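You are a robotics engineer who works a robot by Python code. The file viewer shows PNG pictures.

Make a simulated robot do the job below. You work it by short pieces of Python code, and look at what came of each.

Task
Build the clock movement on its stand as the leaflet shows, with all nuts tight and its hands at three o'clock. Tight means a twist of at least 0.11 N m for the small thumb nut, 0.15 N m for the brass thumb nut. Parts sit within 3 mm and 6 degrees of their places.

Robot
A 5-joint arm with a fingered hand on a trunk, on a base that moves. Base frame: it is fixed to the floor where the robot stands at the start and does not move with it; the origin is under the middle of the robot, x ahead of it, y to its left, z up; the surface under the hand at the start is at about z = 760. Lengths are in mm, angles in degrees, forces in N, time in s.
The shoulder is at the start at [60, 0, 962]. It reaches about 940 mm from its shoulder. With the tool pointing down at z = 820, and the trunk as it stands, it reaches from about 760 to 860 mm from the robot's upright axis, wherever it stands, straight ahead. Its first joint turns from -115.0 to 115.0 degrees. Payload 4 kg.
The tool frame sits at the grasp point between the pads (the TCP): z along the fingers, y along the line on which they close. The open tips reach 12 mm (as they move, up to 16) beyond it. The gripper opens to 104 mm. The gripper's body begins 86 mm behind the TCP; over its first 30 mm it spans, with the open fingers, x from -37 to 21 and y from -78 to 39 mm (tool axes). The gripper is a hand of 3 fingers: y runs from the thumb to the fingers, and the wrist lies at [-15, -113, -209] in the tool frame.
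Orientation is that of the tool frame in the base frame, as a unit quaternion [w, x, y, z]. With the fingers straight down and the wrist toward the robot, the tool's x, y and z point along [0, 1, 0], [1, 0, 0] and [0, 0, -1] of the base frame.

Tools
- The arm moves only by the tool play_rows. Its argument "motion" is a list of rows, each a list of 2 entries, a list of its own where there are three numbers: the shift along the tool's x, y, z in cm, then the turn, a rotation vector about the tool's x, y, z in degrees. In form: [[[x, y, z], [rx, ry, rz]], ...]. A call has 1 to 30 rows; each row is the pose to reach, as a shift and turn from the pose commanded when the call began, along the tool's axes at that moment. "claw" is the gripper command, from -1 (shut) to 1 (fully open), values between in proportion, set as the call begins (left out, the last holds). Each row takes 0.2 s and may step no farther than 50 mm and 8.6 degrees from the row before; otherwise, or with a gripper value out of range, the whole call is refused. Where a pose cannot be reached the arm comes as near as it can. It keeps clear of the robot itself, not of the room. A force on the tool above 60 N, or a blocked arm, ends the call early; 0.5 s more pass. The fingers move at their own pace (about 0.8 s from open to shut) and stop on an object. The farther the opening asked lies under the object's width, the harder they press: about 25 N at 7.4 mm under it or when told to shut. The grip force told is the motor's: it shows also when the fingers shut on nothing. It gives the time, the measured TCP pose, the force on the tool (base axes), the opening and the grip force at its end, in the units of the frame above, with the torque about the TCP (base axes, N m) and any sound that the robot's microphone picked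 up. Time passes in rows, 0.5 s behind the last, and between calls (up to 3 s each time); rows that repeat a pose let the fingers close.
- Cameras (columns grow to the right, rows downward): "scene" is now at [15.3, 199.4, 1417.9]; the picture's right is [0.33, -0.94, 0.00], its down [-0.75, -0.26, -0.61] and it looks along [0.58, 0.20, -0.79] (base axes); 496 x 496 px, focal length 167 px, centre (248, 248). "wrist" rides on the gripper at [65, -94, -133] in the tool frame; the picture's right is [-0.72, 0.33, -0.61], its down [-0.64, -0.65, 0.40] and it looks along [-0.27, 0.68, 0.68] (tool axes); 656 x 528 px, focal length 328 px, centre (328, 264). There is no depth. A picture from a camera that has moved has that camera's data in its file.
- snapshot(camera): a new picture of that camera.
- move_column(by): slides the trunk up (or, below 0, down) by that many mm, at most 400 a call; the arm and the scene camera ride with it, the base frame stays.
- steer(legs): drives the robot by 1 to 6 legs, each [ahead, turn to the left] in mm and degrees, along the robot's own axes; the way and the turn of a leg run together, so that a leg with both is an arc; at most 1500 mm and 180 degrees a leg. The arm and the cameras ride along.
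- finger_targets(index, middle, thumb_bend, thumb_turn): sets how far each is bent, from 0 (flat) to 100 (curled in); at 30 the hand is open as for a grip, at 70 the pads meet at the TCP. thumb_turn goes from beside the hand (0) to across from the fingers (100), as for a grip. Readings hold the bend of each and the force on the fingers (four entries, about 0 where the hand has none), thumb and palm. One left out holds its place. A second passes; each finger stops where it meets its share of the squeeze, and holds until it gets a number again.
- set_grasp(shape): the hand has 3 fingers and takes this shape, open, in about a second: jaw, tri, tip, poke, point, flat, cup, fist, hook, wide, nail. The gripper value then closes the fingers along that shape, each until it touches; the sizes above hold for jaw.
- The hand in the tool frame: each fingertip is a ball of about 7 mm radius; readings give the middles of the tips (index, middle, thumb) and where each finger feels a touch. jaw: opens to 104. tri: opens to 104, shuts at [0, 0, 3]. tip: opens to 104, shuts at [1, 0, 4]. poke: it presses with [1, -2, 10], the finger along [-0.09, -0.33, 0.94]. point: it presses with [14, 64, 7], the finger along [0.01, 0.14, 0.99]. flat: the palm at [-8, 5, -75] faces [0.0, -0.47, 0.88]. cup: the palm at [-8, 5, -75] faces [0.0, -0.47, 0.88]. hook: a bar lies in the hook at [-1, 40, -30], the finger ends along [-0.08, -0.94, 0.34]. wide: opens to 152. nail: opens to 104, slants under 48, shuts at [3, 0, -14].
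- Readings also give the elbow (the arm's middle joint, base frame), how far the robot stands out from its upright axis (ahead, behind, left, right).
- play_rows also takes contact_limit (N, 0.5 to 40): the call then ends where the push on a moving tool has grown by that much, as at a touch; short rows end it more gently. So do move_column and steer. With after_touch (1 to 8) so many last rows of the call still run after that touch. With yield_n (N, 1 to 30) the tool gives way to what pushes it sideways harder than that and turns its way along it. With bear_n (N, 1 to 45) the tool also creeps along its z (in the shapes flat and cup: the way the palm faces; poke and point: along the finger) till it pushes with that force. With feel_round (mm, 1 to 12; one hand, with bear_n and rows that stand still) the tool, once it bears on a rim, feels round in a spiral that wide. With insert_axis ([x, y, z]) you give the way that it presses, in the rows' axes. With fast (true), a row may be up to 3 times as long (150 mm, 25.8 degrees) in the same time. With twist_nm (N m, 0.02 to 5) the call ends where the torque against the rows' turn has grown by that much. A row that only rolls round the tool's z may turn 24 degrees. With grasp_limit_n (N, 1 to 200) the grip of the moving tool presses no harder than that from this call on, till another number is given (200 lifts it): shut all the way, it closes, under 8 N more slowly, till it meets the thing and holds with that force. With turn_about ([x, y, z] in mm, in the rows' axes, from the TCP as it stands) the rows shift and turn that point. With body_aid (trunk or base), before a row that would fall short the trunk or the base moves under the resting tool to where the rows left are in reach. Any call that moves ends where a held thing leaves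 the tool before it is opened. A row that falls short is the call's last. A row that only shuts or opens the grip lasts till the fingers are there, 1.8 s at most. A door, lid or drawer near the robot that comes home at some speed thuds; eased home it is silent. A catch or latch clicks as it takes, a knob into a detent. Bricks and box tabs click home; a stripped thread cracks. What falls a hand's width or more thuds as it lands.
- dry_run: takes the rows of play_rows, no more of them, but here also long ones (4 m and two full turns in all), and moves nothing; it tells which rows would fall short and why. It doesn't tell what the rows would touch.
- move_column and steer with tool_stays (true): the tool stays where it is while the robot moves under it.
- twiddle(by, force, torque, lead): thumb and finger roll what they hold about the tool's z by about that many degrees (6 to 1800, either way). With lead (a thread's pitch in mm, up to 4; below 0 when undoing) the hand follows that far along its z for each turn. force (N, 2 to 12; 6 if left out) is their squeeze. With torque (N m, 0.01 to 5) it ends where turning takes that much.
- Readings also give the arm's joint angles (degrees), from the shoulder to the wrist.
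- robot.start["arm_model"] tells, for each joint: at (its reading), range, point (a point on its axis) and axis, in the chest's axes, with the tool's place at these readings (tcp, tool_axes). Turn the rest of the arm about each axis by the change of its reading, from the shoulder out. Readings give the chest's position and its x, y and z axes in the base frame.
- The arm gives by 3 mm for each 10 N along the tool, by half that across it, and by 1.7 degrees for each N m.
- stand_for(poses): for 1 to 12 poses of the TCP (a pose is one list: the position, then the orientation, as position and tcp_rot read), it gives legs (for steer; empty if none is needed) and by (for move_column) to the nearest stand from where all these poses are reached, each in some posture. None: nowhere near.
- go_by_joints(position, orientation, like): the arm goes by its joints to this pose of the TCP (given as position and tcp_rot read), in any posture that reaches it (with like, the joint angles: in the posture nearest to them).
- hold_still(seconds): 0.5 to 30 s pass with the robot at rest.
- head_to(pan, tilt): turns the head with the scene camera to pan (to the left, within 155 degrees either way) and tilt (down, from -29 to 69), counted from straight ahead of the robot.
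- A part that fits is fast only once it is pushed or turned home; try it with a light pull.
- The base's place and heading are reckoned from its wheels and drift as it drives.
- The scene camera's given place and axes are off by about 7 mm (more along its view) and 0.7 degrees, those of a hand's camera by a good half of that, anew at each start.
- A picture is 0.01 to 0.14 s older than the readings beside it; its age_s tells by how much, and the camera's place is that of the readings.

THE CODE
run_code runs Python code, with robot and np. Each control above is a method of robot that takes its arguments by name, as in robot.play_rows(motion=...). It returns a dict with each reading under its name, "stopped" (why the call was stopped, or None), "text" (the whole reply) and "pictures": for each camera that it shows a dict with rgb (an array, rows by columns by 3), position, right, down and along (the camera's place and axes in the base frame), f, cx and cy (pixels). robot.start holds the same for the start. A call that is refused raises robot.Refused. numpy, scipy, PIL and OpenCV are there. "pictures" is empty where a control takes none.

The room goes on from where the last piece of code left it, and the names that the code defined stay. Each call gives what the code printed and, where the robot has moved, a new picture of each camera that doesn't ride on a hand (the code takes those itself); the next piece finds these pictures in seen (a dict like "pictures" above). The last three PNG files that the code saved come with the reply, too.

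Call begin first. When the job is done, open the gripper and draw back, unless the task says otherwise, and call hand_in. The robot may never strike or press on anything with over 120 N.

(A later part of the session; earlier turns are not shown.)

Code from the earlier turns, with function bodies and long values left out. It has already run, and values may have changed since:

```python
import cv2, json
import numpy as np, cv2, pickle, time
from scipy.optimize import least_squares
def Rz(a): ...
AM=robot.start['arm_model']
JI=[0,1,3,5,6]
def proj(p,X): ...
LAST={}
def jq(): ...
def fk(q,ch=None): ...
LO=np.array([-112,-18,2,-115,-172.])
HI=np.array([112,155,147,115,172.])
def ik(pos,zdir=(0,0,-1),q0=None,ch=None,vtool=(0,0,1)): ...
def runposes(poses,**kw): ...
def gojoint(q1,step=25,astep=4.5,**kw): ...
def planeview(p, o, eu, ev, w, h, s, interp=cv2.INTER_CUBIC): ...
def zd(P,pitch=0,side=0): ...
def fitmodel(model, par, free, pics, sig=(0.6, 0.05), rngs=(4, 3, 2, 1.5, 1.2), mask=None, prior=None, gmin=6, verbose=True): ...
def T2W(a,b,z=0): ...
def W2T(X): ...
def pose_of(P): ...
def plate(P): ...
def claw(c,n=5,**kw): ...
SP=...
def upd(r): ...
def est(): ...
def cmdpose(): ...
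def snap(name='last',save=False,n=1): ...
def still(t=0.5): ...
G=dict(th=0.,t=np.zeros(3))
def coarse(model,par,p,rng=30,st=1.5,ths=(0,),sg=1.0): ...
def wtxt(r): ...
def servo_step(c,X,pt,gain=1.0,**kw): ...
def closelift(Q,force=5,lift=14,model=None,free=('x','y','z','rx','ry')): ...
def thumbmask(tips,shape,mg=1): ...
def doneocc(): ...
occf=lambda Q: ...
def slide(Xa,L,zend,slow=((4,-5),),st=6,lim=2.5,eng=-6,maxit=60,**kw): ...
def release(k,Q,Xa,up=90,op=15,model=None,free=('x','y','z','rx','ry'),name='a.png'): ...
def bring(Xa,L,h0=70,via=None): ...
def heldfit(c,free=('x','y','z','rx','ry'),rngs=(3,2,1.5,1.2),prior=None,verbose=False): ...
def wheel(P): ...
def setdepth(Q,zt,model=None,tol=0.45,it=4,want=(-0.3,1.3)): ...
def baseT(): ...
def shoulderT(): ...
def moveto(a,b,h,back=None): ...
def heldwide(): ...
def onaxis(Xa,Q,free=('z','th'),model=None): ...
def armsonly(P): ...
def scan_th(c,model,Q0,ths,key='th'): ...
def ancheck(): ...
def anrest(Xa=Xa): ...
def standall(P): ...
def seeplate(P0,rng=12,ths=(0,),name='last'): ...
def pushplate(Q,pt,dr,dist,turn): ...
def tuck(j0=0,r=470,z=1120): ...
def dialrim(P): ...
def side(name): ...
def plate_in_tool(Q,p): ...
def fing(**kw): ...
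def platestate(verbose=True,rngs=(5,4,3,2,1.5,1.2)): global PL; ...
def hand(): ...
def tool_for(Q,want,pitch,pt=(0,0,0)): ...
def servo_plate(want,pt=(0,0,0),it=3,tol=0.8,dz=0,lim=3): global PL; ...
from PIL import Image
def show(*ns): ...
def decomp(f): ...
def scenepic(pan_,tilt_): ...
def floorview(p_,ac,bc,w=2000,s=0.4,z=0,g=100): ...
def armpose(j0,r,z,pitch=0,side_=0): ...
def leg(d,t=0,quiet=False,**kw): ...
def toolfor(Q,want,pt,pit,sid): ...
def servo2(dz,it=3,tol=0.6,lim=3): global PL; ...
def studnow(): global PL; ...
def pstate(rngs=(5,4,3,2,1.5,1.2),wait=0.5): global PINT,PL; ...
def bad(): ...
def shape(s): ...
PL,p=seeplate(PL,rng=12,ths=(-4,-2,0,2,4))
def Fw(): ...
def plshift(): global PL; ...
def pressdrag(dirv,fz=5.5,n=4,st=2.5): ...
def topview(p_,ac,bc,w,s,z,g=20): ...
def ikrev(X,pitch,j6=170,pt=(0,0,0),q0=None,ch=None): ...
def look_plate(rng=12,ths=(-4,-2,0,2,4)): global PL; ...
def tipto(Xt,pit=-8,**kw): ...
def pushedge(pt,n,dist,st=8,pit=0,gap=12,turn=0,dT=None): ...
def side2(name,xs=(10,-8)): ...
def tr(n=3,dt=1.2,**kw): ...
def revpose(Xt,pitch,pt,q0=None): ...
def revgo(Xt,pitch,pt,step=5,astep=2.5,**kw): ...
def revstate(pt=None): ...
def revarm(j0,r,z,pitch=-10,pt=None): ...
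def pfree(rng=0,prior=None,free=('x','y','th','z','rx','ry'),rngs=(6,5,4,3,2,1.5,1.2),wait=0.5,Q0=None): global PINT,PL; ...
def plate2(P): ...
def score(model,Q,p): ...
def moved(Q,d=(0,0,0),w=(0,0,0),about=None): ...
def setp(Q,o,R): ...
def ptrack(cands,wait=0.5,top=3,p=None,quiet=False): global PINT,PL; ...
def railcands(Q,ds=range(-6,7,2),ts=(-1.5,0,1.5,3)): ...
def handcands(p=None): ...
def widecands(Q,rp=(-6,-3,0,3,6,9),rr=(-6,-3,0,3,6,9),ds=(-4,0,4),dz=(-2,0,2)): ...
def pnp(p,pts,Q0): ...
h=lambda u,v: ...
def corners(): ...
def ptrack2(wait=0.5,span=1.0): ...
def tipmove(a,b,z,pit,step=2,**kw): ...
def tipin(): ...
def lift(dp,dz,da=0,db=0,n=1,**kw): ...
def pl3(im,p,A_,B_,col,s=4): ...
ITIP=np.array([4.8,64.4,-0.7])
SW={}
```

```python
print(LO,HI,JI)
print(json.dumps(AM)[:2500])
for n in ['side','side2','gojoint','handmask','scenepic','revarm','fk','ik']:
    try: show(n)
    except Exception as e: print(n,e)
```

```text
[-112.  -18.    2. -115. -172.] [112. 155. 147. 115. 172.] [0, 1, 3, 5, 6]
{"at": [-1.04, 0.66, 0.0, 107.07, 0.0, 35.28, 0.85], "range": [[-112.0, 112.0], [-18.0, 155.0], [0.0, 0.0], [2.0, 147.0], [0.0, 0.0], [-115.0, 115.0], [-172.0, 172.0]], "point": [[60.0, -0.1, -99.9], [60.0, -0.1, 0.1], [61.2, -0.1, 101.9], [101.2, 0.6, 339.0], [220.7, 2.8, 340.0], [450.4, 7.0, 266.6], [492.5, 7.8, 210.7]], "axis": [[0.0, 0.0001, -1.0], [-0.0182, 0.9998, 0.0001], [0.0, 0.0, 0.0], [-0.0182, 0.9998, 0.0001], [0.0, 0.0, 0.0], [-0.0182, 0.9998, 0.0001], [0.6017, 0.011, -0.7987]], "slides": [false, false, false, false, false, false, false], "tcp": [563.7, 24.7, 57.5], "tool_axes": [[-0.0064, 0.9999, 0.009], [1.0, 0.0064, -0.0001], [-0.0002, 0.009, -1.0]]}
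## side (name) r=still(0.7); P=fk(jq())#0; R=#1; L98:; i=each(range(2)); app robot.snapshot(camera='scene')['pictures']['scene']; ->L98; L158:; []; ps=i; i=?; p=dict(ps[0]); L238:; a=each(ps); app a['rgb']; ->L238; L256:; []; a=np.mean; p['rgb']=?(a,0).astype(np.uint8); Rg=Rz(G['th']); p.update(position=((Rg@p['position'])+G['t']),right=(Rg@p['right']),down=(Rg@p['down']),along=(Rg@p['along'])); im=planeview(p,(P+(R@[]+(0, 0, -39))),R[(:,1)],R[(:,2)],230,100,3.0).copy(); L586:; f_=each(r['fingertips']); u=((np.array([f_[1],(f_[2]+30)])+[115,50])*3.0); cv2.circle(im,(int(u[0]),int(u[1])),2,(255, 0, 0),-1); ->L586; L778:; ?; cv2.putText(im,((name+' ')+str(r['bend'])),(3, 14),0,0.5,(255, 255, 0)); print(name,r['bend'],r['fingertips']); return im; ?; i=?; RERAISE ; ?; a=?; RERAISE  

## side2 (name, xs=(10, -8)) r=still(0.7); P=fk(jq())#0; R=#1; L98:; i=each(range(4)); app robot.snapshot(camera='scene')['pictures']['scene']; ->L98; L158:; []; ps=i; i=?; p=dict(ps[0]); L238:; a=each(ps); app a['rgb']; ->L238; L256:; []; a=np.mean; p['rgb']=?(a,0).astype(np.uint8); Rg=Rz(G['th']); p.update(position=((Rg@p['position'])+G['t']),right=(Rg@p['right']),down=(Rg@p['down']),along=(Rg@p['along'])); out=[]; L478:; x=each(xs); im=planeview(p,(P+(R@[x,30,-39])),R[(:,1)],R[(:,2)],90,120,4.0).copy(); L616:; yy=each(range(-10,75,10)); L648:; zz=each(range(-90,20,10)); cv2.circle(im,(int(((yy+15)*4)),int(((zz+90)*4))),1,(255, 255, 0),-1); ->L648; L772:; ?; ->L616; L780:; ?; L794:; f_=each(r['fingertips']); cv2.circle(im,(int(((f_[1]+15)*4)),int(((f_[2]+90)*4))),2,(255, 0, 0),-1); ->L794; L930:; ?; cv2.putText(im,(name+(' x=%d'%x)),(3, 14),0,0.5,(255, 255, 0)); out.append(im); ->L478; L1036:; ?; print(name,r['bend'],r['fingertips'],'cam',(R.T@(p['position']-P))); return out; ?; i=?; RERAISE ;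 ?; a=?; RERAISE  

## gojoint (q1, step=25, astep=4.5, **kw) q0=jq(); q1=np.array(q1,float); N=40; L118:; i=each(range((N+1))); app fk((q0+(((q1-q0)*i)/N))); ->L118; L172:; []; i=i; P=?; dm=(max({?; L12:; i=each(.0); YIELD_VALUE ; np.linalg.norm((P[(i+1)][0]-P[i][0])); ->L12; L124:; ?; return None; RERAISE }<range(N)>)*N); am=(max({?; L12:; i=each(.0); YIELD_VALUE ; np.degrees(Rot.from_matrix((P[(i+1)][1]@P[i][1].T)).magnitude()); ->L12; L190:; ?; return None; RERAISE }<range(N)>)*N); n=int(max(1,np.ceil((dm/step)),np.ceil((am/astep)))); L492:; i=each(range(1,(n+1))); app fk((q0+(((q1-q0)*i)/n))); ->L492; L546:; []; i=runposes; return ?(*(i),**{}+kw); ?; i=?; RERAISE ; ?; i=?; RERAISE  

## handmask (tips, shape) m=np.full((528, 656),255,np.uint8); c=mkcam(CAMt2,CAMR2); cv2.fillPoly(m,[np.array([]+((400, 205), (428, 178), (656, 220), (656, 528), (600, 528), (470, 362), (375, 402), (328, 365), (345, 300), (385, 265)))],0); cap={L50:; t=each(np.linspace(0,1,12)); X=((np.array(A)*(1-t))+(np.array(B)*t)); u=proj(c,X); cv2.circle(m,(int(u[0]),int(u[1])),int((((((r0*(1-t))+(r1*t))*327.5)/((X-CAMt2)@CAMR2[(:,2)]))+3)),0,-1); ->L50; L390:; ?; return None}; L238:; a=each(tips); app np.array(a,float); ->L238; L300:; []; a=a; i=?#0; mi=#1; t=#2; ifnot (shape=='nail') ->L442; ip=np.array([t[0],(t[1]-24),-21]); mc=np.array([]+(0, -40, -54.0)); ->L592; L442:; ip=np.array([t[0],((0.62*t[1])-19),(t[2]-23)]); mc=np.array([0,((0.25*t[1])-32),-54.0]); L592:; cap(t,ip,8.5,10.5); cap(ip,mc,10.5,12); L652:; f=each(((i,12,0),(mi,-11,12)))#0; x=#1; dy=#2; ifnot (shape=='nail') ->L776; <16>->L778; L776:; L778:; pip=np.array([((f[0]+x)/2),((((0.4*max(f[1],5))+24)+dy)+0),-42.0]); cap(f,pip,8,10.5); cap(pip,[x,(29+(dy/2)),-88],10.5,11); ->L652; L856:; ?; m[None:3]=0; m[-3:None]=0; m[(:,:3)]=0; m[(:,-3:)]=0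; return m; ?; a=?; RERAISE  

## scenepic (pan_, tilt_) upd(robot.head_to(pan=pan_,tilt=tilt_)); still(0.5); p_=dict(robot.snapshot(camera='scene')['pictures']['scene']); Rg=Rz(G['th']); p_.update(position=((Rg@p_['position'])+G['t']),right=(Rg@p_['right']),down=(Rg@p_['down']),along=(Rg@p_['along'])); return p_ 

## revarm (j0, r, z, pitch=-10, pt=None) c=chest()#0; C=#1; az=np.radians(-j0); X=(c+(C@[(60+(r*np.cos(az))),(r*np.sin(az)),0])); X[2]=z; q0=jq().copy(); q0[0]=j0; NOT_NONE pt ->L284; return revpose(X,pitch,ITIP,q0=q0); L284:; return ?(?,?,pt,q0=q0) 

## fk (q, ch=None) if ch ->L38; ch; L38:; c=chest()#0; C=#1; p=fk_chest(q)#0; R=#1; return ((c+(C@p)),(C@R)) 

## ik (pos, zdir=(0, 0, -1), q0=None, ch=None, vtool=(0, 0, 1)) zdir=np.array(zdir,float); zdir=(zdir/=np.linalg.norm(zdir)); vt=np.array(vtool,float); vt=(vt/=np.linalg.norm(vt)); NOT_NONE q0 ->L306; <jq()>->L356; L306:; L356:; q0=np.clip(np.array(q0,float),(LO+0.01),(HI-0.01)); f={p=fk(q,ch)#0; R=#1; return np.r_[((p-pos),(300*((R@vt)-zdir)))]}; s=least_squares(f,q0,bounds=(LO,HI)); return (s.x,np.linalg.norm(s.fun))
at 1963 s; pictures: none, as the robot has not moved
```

```python
shape('cup'); claw(-0.6,4)
print(jq())
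for q_ in ([46,30,95,-15,-171.3],[0,5,115,-20,-171.3],[0,5,115,-20,0],[-39,-14,125,-111,52]):
    print(q_,W2T(fk(q_)[0]).round(0))
gojoint([46,30,95,-15,-171.3]); gojoint([0,5,115,-20,-171.3]); gojoint([0,5,115,-20,0]); gojoint([-39,-14,125,-111,52])
upd(robot.head_to(pan=4,tilt=0))
print(jq())
ims=[]
for c_ in (0.5,-0.3,-0.8):
    claw(c_,5); ims.append(side2('cup %.1f'%c_,xs=(14,))[0])
Image.fromarray(np.hstack(ims)).save('a.png')
```

```text
[  46.3   48.4   92.2  -24.  -171.5]
[46, 30, 95, -15, -171.3] [ 648.  356. 1144.]
[0, 5, 115, -20, -171.3] [ 260.  740. 1272.]
[0, 5, 115, -20, 0] [ 224.  748. 1205.]
[-39, -14, 125, -111, 52] [-163.  513. 1573.]
[ -39.5  -14.   125.6 -111.5   51.4]
cup 0.5 [2.0, 3.0, 34.0, 25.0] [[19.4, 93.2, -21.4], [-10.1, 102.0, -15.2], [54.3, 40.9, -34.5]] cam [237.96  73.81  26.18]
cup -0.3 [17.0, 13.0, 33.0, 24.0] [[16.9, 78.3, -9.1], [-10.3, 87.0, -2.0], [54.3, 40.9, -34.5]] cam [237.96  73.81  26.18]
cup -0.8 [30.0, 23.0, 76.0, 25.0] [[15.0, 61.4, -2.1], [-9.6, 69.2, 5.8], [53.5, 40.5, -35.1]] cam [237.96  73.81  26.18]
at 1997 s; pictures: scene, a.png
```

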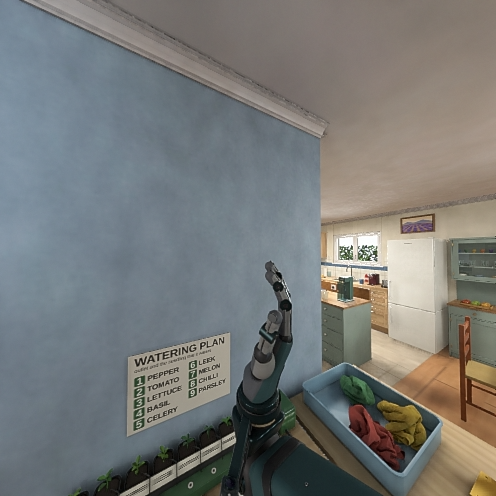

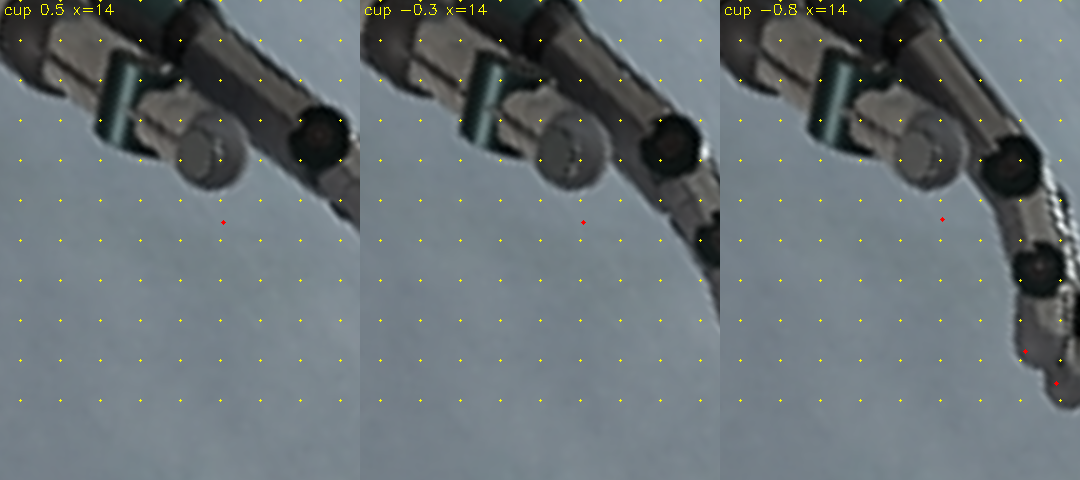

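```python
def scn(n=4):
    still(0.7)
    ps=[robot.snapshot(camera='scene')['pictures']['scene'] for i in range(n)]
    p=dict(ps[0]); p['rgb']=np.mean([a['rgb'] for a in ps],0).astype(np.uint8)
    Rg=Rz(G['th']); p.update(position=Rg@p['position']+G['t'],right=Rg@p['right'],down=Rg@p['down'],along=Rg@p['along'])
    return p
def dorsal(name,dl=30):
    p=scn(); P,R=fk(jq()); tips=np.array(LAST['fingertips'])
    d=np.array([0,np.sin(np.radians(dl)),np.cos(np.radians(dl))])
    o=np.array([0,tips[0][1],tips[0][2]])-d*35
    im=planeview(p,P+R@o,R[:,0],R@d,90,130,5.0).copy()
    for x in range(-40,41,10):
        for s in range(-60,61,10): cv2.circle(im,(int((x+45)*5),int((s+65)*5)),1,(255,255,0),-1)
    for t_ in tips[:2]: cv2.circle(im,(int((t_[0]+45)*5),int(((t_-o)@d+65)*5)),2,(255,0,0),-1)
    cv2.putText(im,name,(3,14),0,0.5,(255,255,0))
    print(name,tips.tolist(),'cam',(R.T@(p['position']-P)).round(0))
    return im
cam=scn(1)['position']
for j6 in (-50,-40,-30,-20,120,130,140,150):
    P,R=fk([-39,-14,125,-111,j6]); print(j6,(R.T@(cam-P)).round(0))
```

```text
-50 [ -74.  264. -121.]
-40 [ -30.  269. -125.]
-30 [  15.  268. -124.]
-20 [  58.  261. -119.]
120 [  86. -122.  169.]
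130 [  43. -133.  178.]
140 [  -1. -138.  182.]
150 [ -45. -137.  181.]
at 1998 s; pictures: scene
```

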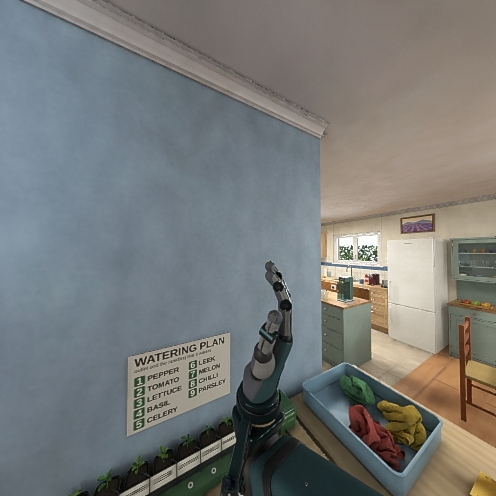

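```python
gojoint([-39,-14,125,-111,-33])
ims=[]
for c_ in (0.5,-0.3,-0.8):
    claw(c_,5); ims.append(dorsal('cup %.1f'%c_,dl=35 if c_>-0.5 else 20))
Image.fromarray(np.hstack(ims)).save('a.png')
ims=[]
claw(-0.3,5)
fing(index=17,middle=13); ims.append(dorsal('fingers 17/13',35))
shape('flat'); ims.append(dorsal('flat',45))
shape('hook'); ims.append(dorsal('hook',20))
Image.fromarray(np.hstack(ims)).save('b.png')
```

```text
cup 0.5 [[18.2, 92.3, -21.2], [-10.1, 102.6, -15.0], [53.5, 40.5, -35.1]] cam [  -2.  270. -123.]
cup -0.3 [[15.9, 78.2, -9.4], [-9.9, 87.0, -2.8], [53.3, 40.8, -35.2]] cam [  -2.  270. -123.]
cup -0.8 [[14.0, 62.4, -1.5], [-10.8, 69.3, 4.9], [53.6, 39.6, -35.2]] cam [  -2.  270. -123.]
{'index': 17, 'middle': 13} -> [18.0, 13.0, 76.0, 25.0] ff [0.0, 0.0, 0.0, 0.0, 0.0, 0.1] gf 0.2 tips [[8.6, 76.6, -6.9], [-10.3, 87.0, -5.0], [53.6, 39.6, -35.2]] touch None F [0.2, 1.3, -0.2] None
fingers 17/13 [[9.0, 77.1, -7.0], [-10.3, 87.0, -5.0], [53.6, 39.6, -35.2]] cam [  -2.  270. -123.]
flat [[11.6, 94.7, -21.9], [-11.2, 106.4, -19.0], [41.1, 56.0, -47.8]] cam [  -2.  270. -123.]
hook [[8.1, 33.8, -16.1], [-9.4, 36.7, -10.0], [48.4, 48.0, -41.9]] cam [  -2.  270. -123.]
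at 2015 s; pictures: scene, a.png, b.png
```

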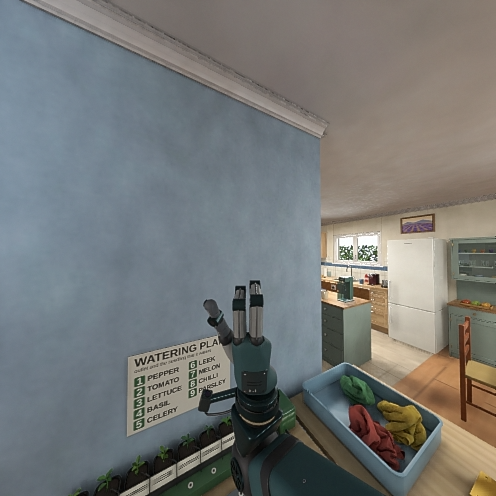

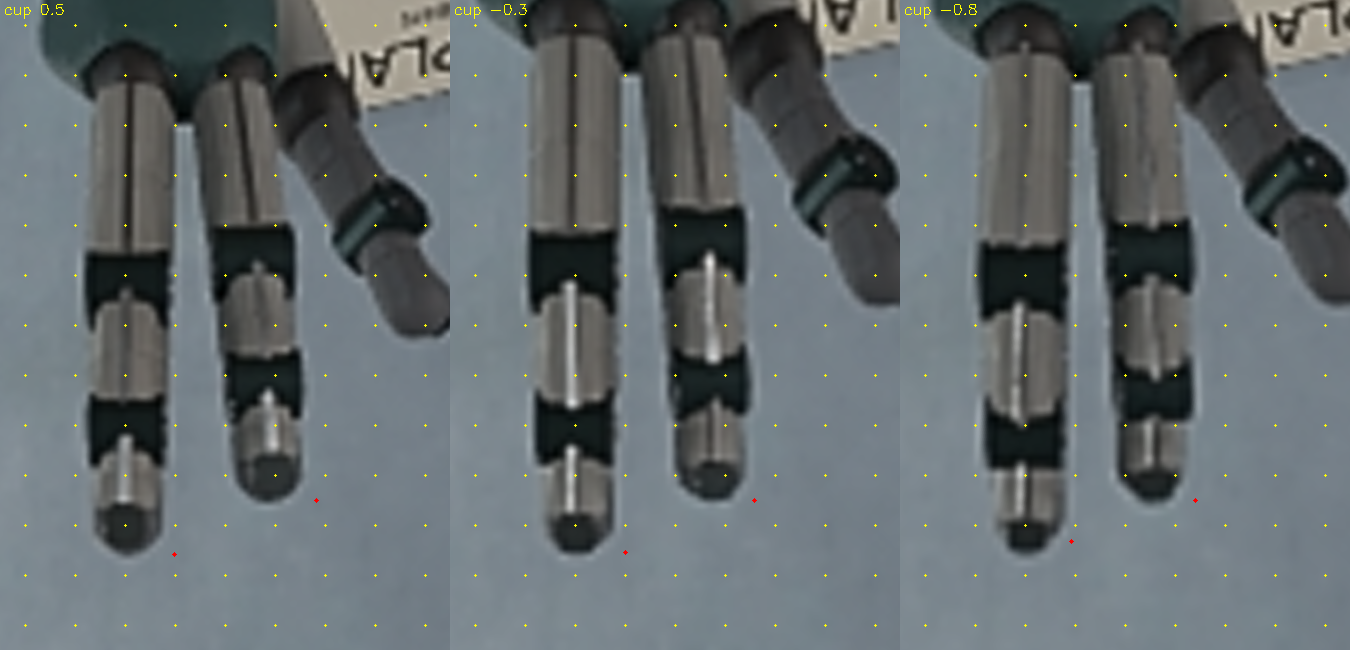

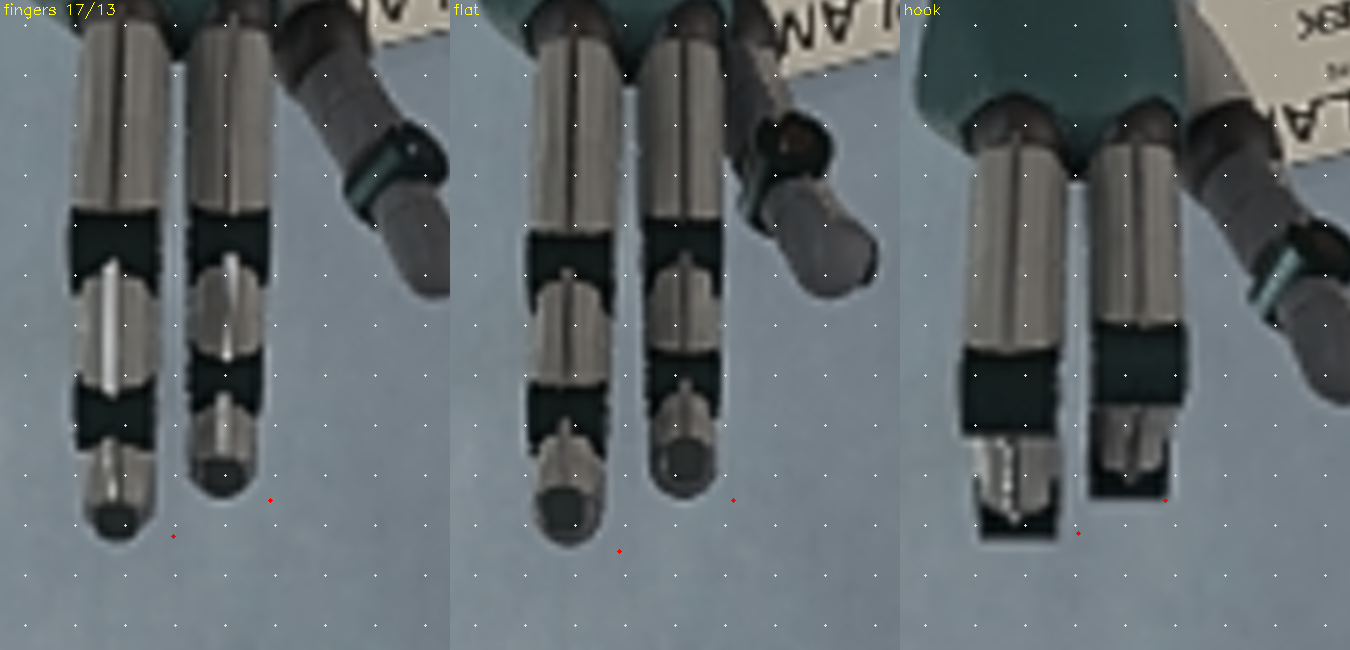

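```python
for n in ['pushedge','tipto','toolfor','look_plate','zd','goto','armpose','leg','reloc','baseT','line','nudge','Fw']:
    try: show(n)
    except Exception as e: print(n,e)
```

```text
## pushedge (pt, n, dist, st=8, pit=0, gap=12, turn=0, dT=None) o=pose_of(PL)#0; R=#1; n=(R@np.array([n[0],n[1],0.0])); X0=(((o+(R@[pt[0],pt[1],0]))+(n*gap))+[]+(0, 0, 0.5)); tipto((X0+[]+(0, 0, 50)),pit,step=20); tipto((X0+[]+(0, 0, 20)),pit,step=12); r=tipto(X0,pit,step=4,contact_limit=2.5); ifnot r['stopped'] ->L260; LOAD_ASSERTION_ERROR ; RAISE_VARARGS ; L260:; X=(X0-(n*(gap-6))); tipto(X,pit,step=3); NOT_NONE dT ->L342; <(-Rz((turn/2))@n)>->L418; L342:; L418:; d=(T2W(dT[0],dT[1],0)/np.hypot(*dT,**)); k=int(np.ceil((dist/st))); L506:; i=each(range(k)); X=(X+((d*dist)/k)); r=tipto(X,pit,step=2,contact_limit=8); still(); print('F',Fw().round(1),LAST['finger forces'][0]); look_plate(10,(-9, -7, -5, -3, -1.5, 0, 1.5, 3)); if r['stopped'] ->L714; ->L506; L714:; ?; ->L722; L718:; ?; L722:; nudge((-d*6),step=3); nudge([]+(0, 0, 70),step=15); return None 

## tipto (Xt, pit=-8, **kw) tip=np.array(LAST['fingertips'][0]); X=Xt.copy(); L116:; i=each(range(3)); z=zd(X,pit); X=(Xt-(fk(ik(X,z)[0])[1]@tip)); ->L116; L210:; ?; return goto(*(X,z),**{'quiet',True}+kw) 

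## toolfor (Q, want, pt, pit, sid) o=pose_of(Q)#0; R=#1; o=(o+(R@np.array(pt,float))); X=o.copy(); L142:; i=each(range(4)); z=zd(X,pit,sid); q=ik(X,z)#0; e=#1; X=(o-(fk(q)[1]@np.array(want,float))); ->L142; L290:; ?; return (X,z) 

## look_plate (rng=12, ths=(-4, -2, 0, 2, 4)) still(); p=snap(); PL.update(rx=0,ry=0,z=785.5); Q=coarse(plate,PL,p,rng,1.5,ths=ths); PL=fitmodel(plate,Q,[]+('x', 'y', 'th'),[p],sig=None,rngs=(4, 3, 2, 1.5, 1.2),verbose=False)[0]; print('   plate',W2T(pose_of(PL)[0]).round(1),('yaw %.1f'%(PL['th']-SP['th'])),('med %.2f'%fitmodel.med)); return p 

## zd (P, pitch=0, side=0) c=chest()#0; C=#1; sh=(c+(C@np.array([]+(60, 0, 0)))); a=np.arctan2((P[1]-sh[1]),(P[0]-sh[0])); fw=np.array([np.cos(a),np.sin(a),0]); le=np.array([-np.sin(a),np.cos(a),0]); v=((np.array([]+(0, 0, -1))+(fw*np.tan(np.radians(pitch))))+(le*np.tan(np.radians(side)))); return (v/np.linalg.norm(v)) 

## goto (p1, zdir=(0, 0, -1), step=25, quiet=False, **kw) r=runposes(*(line(p1,zdir,step)),**{}+kw); if quiet ->L82; brief(r); L82:; return r 

## armpose (j0, r, z, pitch=0, side_=0) c=chest()#0; C=#1; az=np.radians(-j0); X=(c+(C@[(60+(r*np.cos(az))),(r*np.sin(az)),0])); X[2]=z; q0=jq().copy(); q0[0]=j0; q=ik(X,zd(X,pitch,side_),q0=q0)#0; e=#1; if (e<0.5) ->L320; LOAD_ASSERTION_ERROR ; RAISE_VARARGS ; L320:; return q 

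## leg (d, t=0, quiet=False, **kw) t0=LAST['clock']; b0=baseT(); w0=base().copy(); r=upd(robot.steer(*(),**{'legs',[[float(d),float(t)]]}+kw)); CMD['p']=None; w1=base(); dh=wrap((w1[2]-w0[2])); shiftG((0.035*dh),np.zeros(3),np.r_[(((w0[:2]+w1[:2])/2),0)]); b1=baseT(); if quiet ->L692; print('leg',round(d,1),round(t,1),'->',b1.round(1),('moved %.1f %.1f'%(np.linalg.norm((b1-b0)[:2]),wrap((b1[2]-b0[2])))),('dt %.1f'%(LAST['clock']-t0)),r['stopped']); L692:; return r 

## reloc (model, par, p, rng=30, ths=(-1.5, 0, 1.5), apply=True, free=('x', 'y', 'th')) Q=coarse(model,par,p,rng,ths=ths); Q=fitmodel(model,Q,list(free),[p],sig=None,rngs=(4, 3, 2, 1.5, 1.2))#0; cs=#1; dt=np.array([(par['x']-Q['x']),(par['y']-Q['y']),0]); dth=(par.get('th',0)-Q.get('th',0)); print('shift',W2T(dt),('%.2f'%dth)); ifnot apply ->L504; ab=np.array([Q['x'],Q['y'],0]); shiftG(dth,dt,ab); R=Rz(dth); p.update(mkcam((((R@(p['position']-ab))+ab)+dt),(R@camR(p)))); L504:; return Q 

## baseT () b=base(); t=W2T([b[0],b[1],0]); return np.array([t[0],t[1],wrap((b[2]-TH))]) 

## line (p1, zdir=(0, 0, -1), step=25, astep=4.5) p0=cmdpose()#0; R0=#1; p1=np.array(p1,float); z0=R0[(:,2)]; z1=np.array(zdir,float); z1=(z1/=np.linalg.norm(z1)); q1=ik(p1,z1)#0; e=#1; ifnot (e>0.5) ->L282; RAISE_VARARGS ; L282:; a=np.degrees(Rot.from_matrix((fk(q1)[1]@R0.T)).magnitude()); n=int(max(1,np.ceil((np.linalg.norm((p1-p0))/step)),np.ceil(((a*1.15)/astep)))); out=[]; q=jq(); L694:; i=each(range(1,(n+1))); p=(p0+(((p1-p0)*i)/n)); q=ik(p,(z0+(((z1-z0)*i)/n)),q0=q)#0; e=#1; ifnot (e>3) ->L814; RAISE_VARARGS ; L814:; out.append((p,fk(q)[1])); ->L694; L880:; Exception(('path unreachable %s %.1f'%(p,e))); return out 

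## nudge (d, zdir=None, step=5, **kw) p=cmdpose()#0; R=#1; NOT_NONE zdir ->L116; <R[(:,2)]>->L118; L116:; L118:; return goto(*((p+np.array(d,float)),zdir),**dict(('step', 'quiet'):step,True)+kw) 

## Fw () if LAST.get('mean force') ->L104; LAST.get('mean force'); L104:; f=np.array(LAST['ft_force']); return W2T((Rz(G['th'])@f))
at 2015 s; pictures: none, as the robot has not moved
```

```python
show('floorview')
gojoint([-39,-14,125,-111,0]); gojoint([0,5,115,-20,0])
ps_=scenepic(-100,30)
Image.fromarray(ps_['rgb']).resize((992,992),Image.LANCZOS).save('a.png')
im=cv2.resize(ps_['rgb'],None,fx=4,fy=4,interpolation=cv2.INTER_CUBIC)
for (a_,b_) in [(750,-1040),(1130,-1000)]:
    for t_ in np.radians(np.arange(0,360,6)):
        u_=proj(ps_,T2W(a_+290*np.cos(t_),b_+290*np.sin(t_),0))*4; cv2.circle(im,(int(u_[0]),int(u_[1])),2,(0,255,0),-1)
        u_=proj(ps_,T2W(a_+290*np.cos(t_),b_+290*np.sin(t_),760))*4; cv2.circle(im,(int(u_[0]),int(u_[1])),2,(255,0,0),-1)
Image.fromarray(im[600:1500,500:1500]).save('b.png')
```

```text
## floorview (p_, ac, bc, w=2000, s=0.4, z=0, g=100) im=planeview(p_,T2W(ac,bc,z),T2W(0,-1,0),T2W(-1,0,0),w,w,s).copy(); L152:; a=each(range(-1500,2001,g)); v=int((((ac-a)+(w/2))*s)); ifnot (0<=v) ->L234; ifnot (v<(w*s)) ->L376; ->L238; L234:; ?; ->L376; L238:; cv2.line(im,(0,v),(8,v),(255, 255, 0),1); cv2.putText(im,str(a),(10,(v+4)),0,0.4,(255, 255, 0)); L376:; L402:; b=each(range(-2500,1501,g)); u=int((((bc-b)+(w/2))*s)); cv2.circle(im,(u,v),1,(255, 255, 0),-1); ->L402; L508:; ?; ->L152; L516:; ?; L546:; b=each(range(-2500,1501,g)); u=int((((bc-b)+(w/2))*s)); ifnot (0<=u) ->L632; if (u<(w*s)) ->L630; ->L546; L630:; ->L638; L632:; ?; ->L546; L638:; cv2.line(im,(u,0),(u,8),(255, 255, 0),1); cv2.putText(im,str(b),((u-15),20),0,0.4,(255, 255, 0)); ->L546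; L778:; ?; return im
at 2026 s; pictures: scene, a.png, b.png
```

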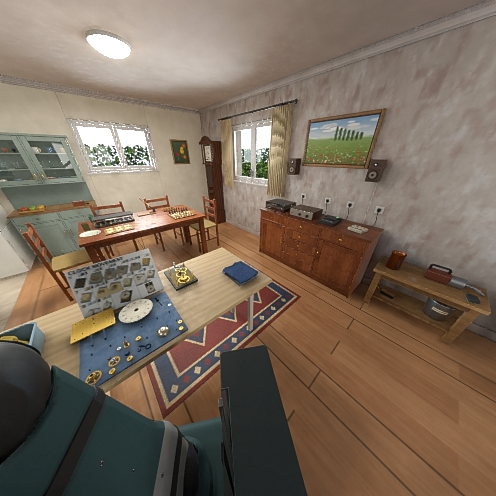

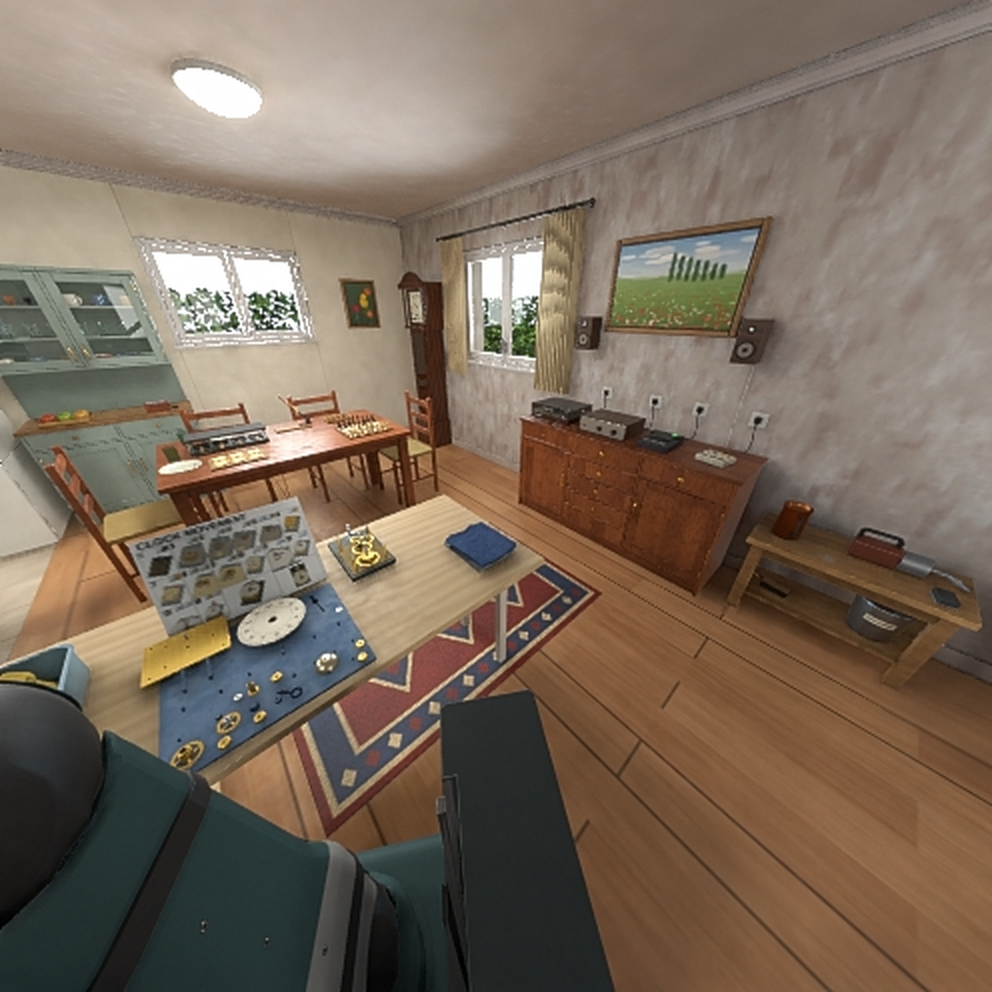

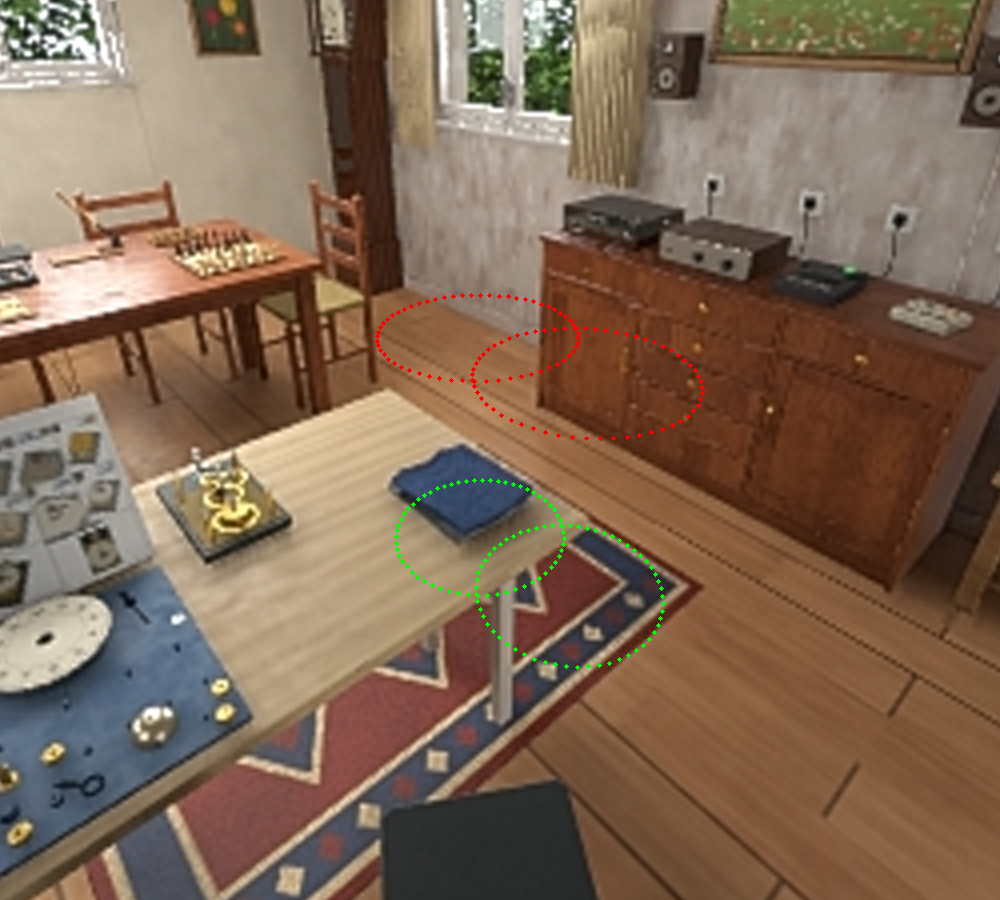

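```python
upd(robot.head_to(pan=-30,tilt=55))
shape('poke'); print(LAST['fingertips'])
X=T2W(770,275,850)
for pit in (15,25,30,35):
    for Xx in (X,T2W(782,275,786)):
        q_,e=ik(Xx,zd(Xx,pit),q0=[50,70,50,0,0]); print(pit,q_.round(0),round(e,1))
```

```text
[[2.1, 2.8, 3.4], [-8.8, -2.7, -41.4], [11.4, 2.5, -37.2]]
15 [55. 86. 20. 23.  0.] 0.0
15 [56. 95. 12. 20.  1.] 17.7
25 [56. 77. 43. -2.  1.] 0.0
25 [56. 94. 18.  5.  1.] 0.0
30 [ 56.  76.  48. -11.   1.] 0.0
30 [56. 90. 30. -7.  1.] 0.0
35 [ 56.  76.  51. -19.   1.] 0.0
35 [ 56.  89.  34. -16.   1.] 0.0
at 2029 s; pictures: scene
```

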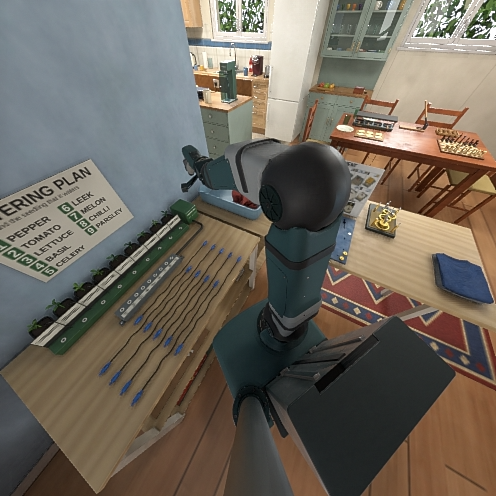

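```python
X=T2W(740,290,900); q_,e=ik(X,zd(X,30),q0=[50,70,50,0,0]); print(q_,e)
gojoint([q_[0],30,95,-15,0]); gojoint(q_)
tipto(T2W(780,274,840),30,step=15)
PL_old=dict(PL)
p=look_plate()
Image.fromarray(topview(p,760,330,300,3,786)).save('a.png')
```

```text
[ 54.36  63.5   63.73 -14.22   0.9 ] 0.010497322995355692
   plate [782.2 375.9 785.5] yaw -90.9 med 0.16
at 2040 s; pictures: scene, a.png
```

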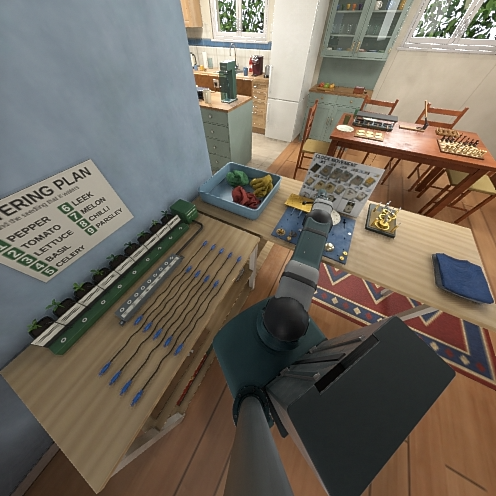

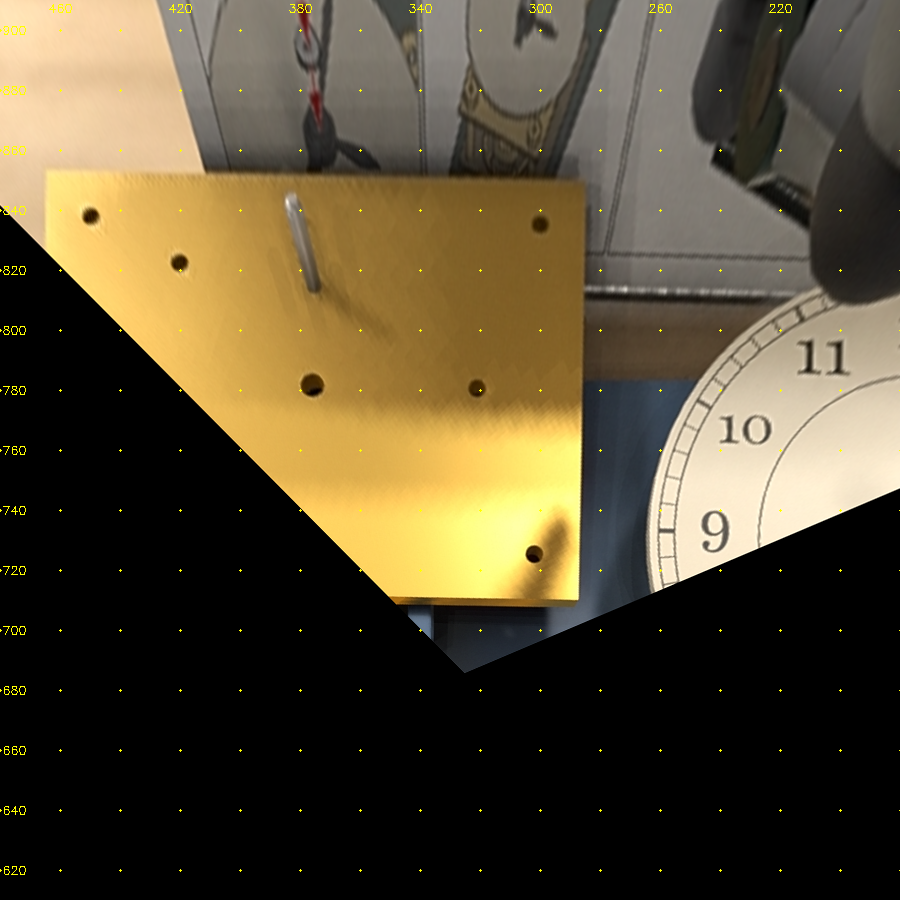

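```python
pushedge((90.2,0),(1,0),10,st=3.5,pit=30)
p=look_plate()
```

```text
F [-0.1 -2.   0.2] 2.5
   plate [782.5 378.5 785.5] yaw -91.5 med 0.34
F [-0.4 -2.1  0.1] 2.1
   plate [781.8 379.5 785.5] yaw -90.5 med 0.25
F [-0.2 -1.9 -0.1] 1.0
   plate [781.5 384.4 785.5] yaw -92.3 med 0.14
   plate [781.7 384.4 785.5] yaw -92.1 med 0.16
at 2052 s; pictures: scene
```

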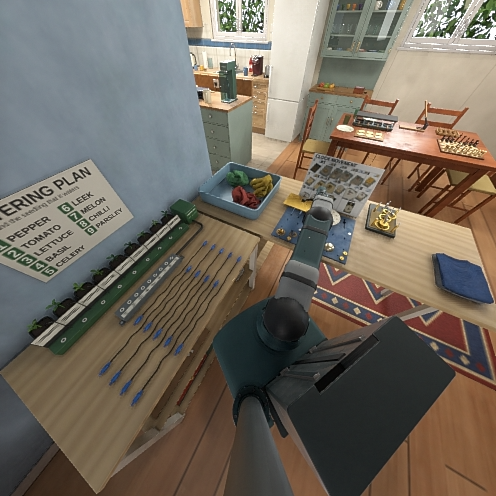

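```python
pushedge((90.2,7),(1,0),4,st=4,pit=30)
p=look_plate()
```

```text
F [ 0.1 -3.   0.2] 2.1
   plate [780.5 387.3 785.5] yaw -91.8 med 0.57
   plate [781.1 387.9 785.5] yaw -91.1 med 0.25
at 2061 s; pictures: scene
```

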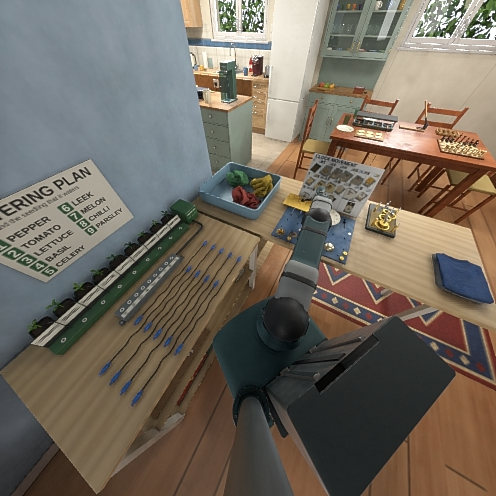

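```python
UT=np.array([1.0,0,0])
def ikup(X,up,pt,q0=None,ut=None,ch=None):
    ut=UT if ut is None else ut
    pt=np.array(pt,float); q0=jq() if q0 is None else np.array(q0,float)
    def f(q):
        P,R=fk(q,ch); return np.r_[P+R@pt-X,300*(R@ut-up)]
    s=least_squares(f,np.clip(q0,LO+.01,HI-.01),bounds=(LO,HI)); return s.x,np.linalg.norm(s.fun)
def upT(fa,fb=0):
    v=T2W(np.tan(np.radians(fa)),np.tan(np.radians(fb)),1); return v/np.linalg.norm(v)
def scpath(Xt,up,pt=None,step=5,astep=2.0):
    pt=MTIP if pt is None else np.array(pt,float)
    P,R=cmdpose(); X0=P+R@pt; u0=R@UT
    n=int(max(1,np.ceil(np.linalg.norm(Xt-X0)/step),np.ceil(np.degrees(np.arccos(np.clip(u0@up,-1,1)))/astep)))
    q=jq(); out=[]
    for i in range(1,n+1):
        u=u0+(up-u0)*i/n; u/=np.linalg.norm(u)
        q,e=ikup(X0+(Xt-X0)*i/n,u,pt,q0=q); assert e<0.5,(e,q)
        out.append(fk(q))
    return out
def scgo(Xt,up,pt=None,step=5,astep=2.0,**kw):
    r=runposes(scpath(Xt,up,pt,step,astep),**kw)
    if 'short' in r['text']: print('SHORT',wtxt(r)[:2])
    return r
def scstate():
    P,R=est(); tip=np.array(LAST['fingertips'][1]); u=W2T(R@UT); d=W2T(R@[0,0.75,0.66])
    print('t%.0f mtip'%LAST['clock'],W2T(P+R@tip).round(1),'tilt',np.degrees(np.arctan(u[:2]/u[2])).round(1),'dir %.1f'%np.degrees(np.arctan2(d[1],d[0])),'F',Fw().round(1),'ff',[LAST['finger forces'][i] for i in (0,1,4,5)],'touch',LAST.get('touch'),'tips',LAST['fingertips'],'wrist',W2T(P+R@[-15,-113,-209]).round(0))
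tipto(T2W(700,330,920),30,step=20)
shape('cup'); print(LAST['fingertips'])
MTIP=np.array([-10,105.6,-17.])
q_,e=ikup(T2W(680,400,900),upT(20),MTIP,q0=[44,60,80,-30,90]); print(q_,e)
for s_ in np.linspace(0,1,6):
    P,R=fk(jq()+(q_-jq())*s_); print(W2T(P+R@MTIP).round(0),W2T(P+R@[65,-94,-133]).round(0),W2T(P+R@[-15,-113,-209]).round(0))
```

```text
[[17.9, 93.6, -21.1], [-10.5, 105.2, -17.8], [54.4, 38.6, -32.2]]
[ 40.54  51.98  94.78 -37.68  96.11] 0.012295940366350079
[780. 328. 991.] [541. 374. 992.] [ 497.  287. 1047.]
[766. 339. 981.] [ 533.  402. 1007.] [ 481.  307. 1035.]
[748. 350. 966.] [ 523.  421. 1022.] [ 464.  325. 1024.]
[729. 363. 947.] [ 513.  429. 1037.] [ 446.  343. 1013.]
[706. 380. 924.] [ 502.  430. 1046.] [ 427.  358. 1004.]
[680. 400. 900.] [ 490.  423. 1049.] [406. 373. 994.]
at 2064 s; pictures: scene
```

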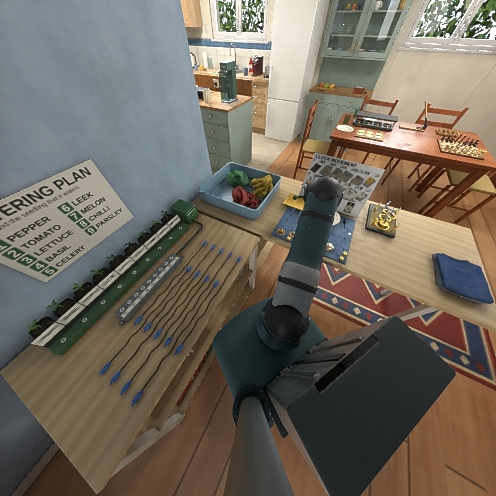

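```python
gojoint(q_); scstate()
scgo(T2W(690,405,815),upT(20),step=10,contact_limit=4); still(); scstate()
p=snap()
Q=coarse(plate,PL,p,8,1.5,ths=(-2,0,2)); Q=fitmodel(plate,Q,['x','y','th','z','rx','ry'],[p],sig=None,rngs=(4,3,2,1.5,1.2),verbose=False)[0]
print(W2T(pose_of(Q)[0]).round(1),Q['th']-SP['th'],np.degrees(W2T(pose_of(Q)[1][:,2])[:2]),fitmodel.med)
Image.fromarray(p['rgb']).resize((1312,1056),Image.LANCZOS).save('w.png')
```

```text
t2069 mtip [679.9 392.8 901.3] tilt [19.8  0.1] dir 5.9 F [-0.6 -0.6  0.6] ff [0.0, 0.0, 0.0, 0.1] touch None tips [[18.6, 97.6, -26.7], [-9.1, 110.6, -23.8], [54.1, 40.8, -34.1]] wrist [405. 373. 994.]
t2073 mtip [690.2 396.3 815. ] tilt [20.   0.3] dir 5.9 F [-0.1 -0.4 -0.3] ff [0.0, 0.0, 0.0, 0.1] touch None tips [[18.6, 97.6, -26.7], [-9.1, 110.6, -23.8], [54.1, 40.8, -34.1]] wrist [416. 377. 908.]
[781.3 387.4 785. ] -90.84765320380512 [-0.09 -0.03] 0.09504462493804568
at 2073 s; pictures: scene, w.png
```

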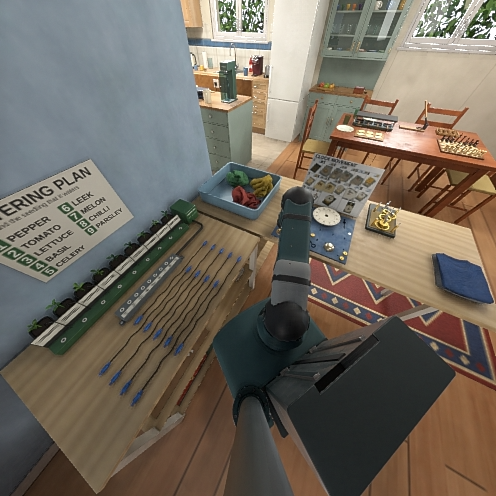

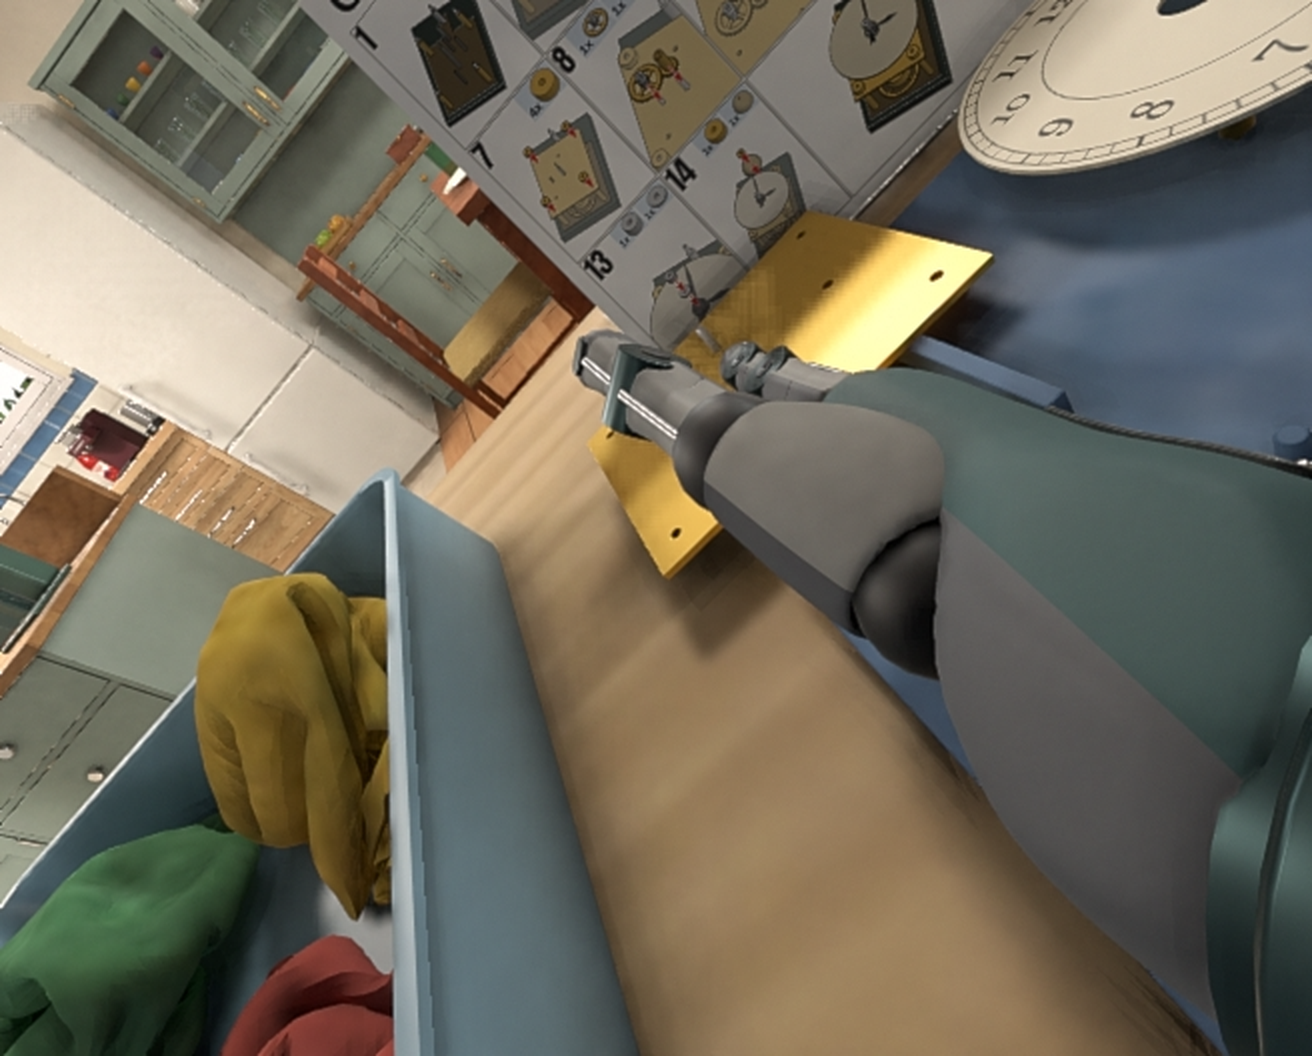

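```python
PL=Q
claw(0.7,6); still(); MTIP=np.array(LAST['fingertips'][1]); print(MTIP,LAST['bend'])
scgo(T2W(692,404.5,785),upT(18),step=5,contact_limit=3); still(); scstate()
r=scgo(T2W(692,404.5,770),upT(18),step=1,contact_limit=1.2); scstate(); still(); scstate()
```

```text
[-10.2 105.  -18.5] [1.0, 1.0, 77.0, 25.0]
t2082 mtip [691.7 405.9 784.5] tilt [17.8 -0.3] dir 6.2 F [ 0.5 -0.1  0.1] ff [0.1, 0.0, 0.0, 0.0] touch None tips [[19.6, 94.8, -22.6], [-10.2, 105.0, -18.5], [53.9, 39.4, -34.6]] wrist [416. 377. 868.]
STOPPED stopped in row 10: the force on the tool changed by as much as was asked; the commanded pose now lies on the row's line, as far along as the tool got
t2084 mtip [693.4 406.9 778.7] tilt [17.7 -0.2] dir 6.2 F [0.1 2.7 0.4] ff [0.0, 2.6, 0.0, 0.0] touch [None, [-12.5, 89.1, -44.5], None] tips [[19.6, 94.8, -22.6], [-9.1, 105.5, -18.2], [53.9, 39.4, -34.6]] wrist [417. 378. 861.]
t2085 mtip [693.3 404.6 777.7] tilt [17.8 -0.2] dir 6.3 F [0.2 1.8 0.8] ff [0.1, 1.6, 0.0, 0.0] touch [None, [-12.2, 92.5, -43.2], None] tips [[19.6, 94.8, -22.6], [-8.8, 107.6, -20.3], [53.9, 39.4, -34.6]] wrist [416. 378. 860.]
at 2085 s; pictures: scene
```

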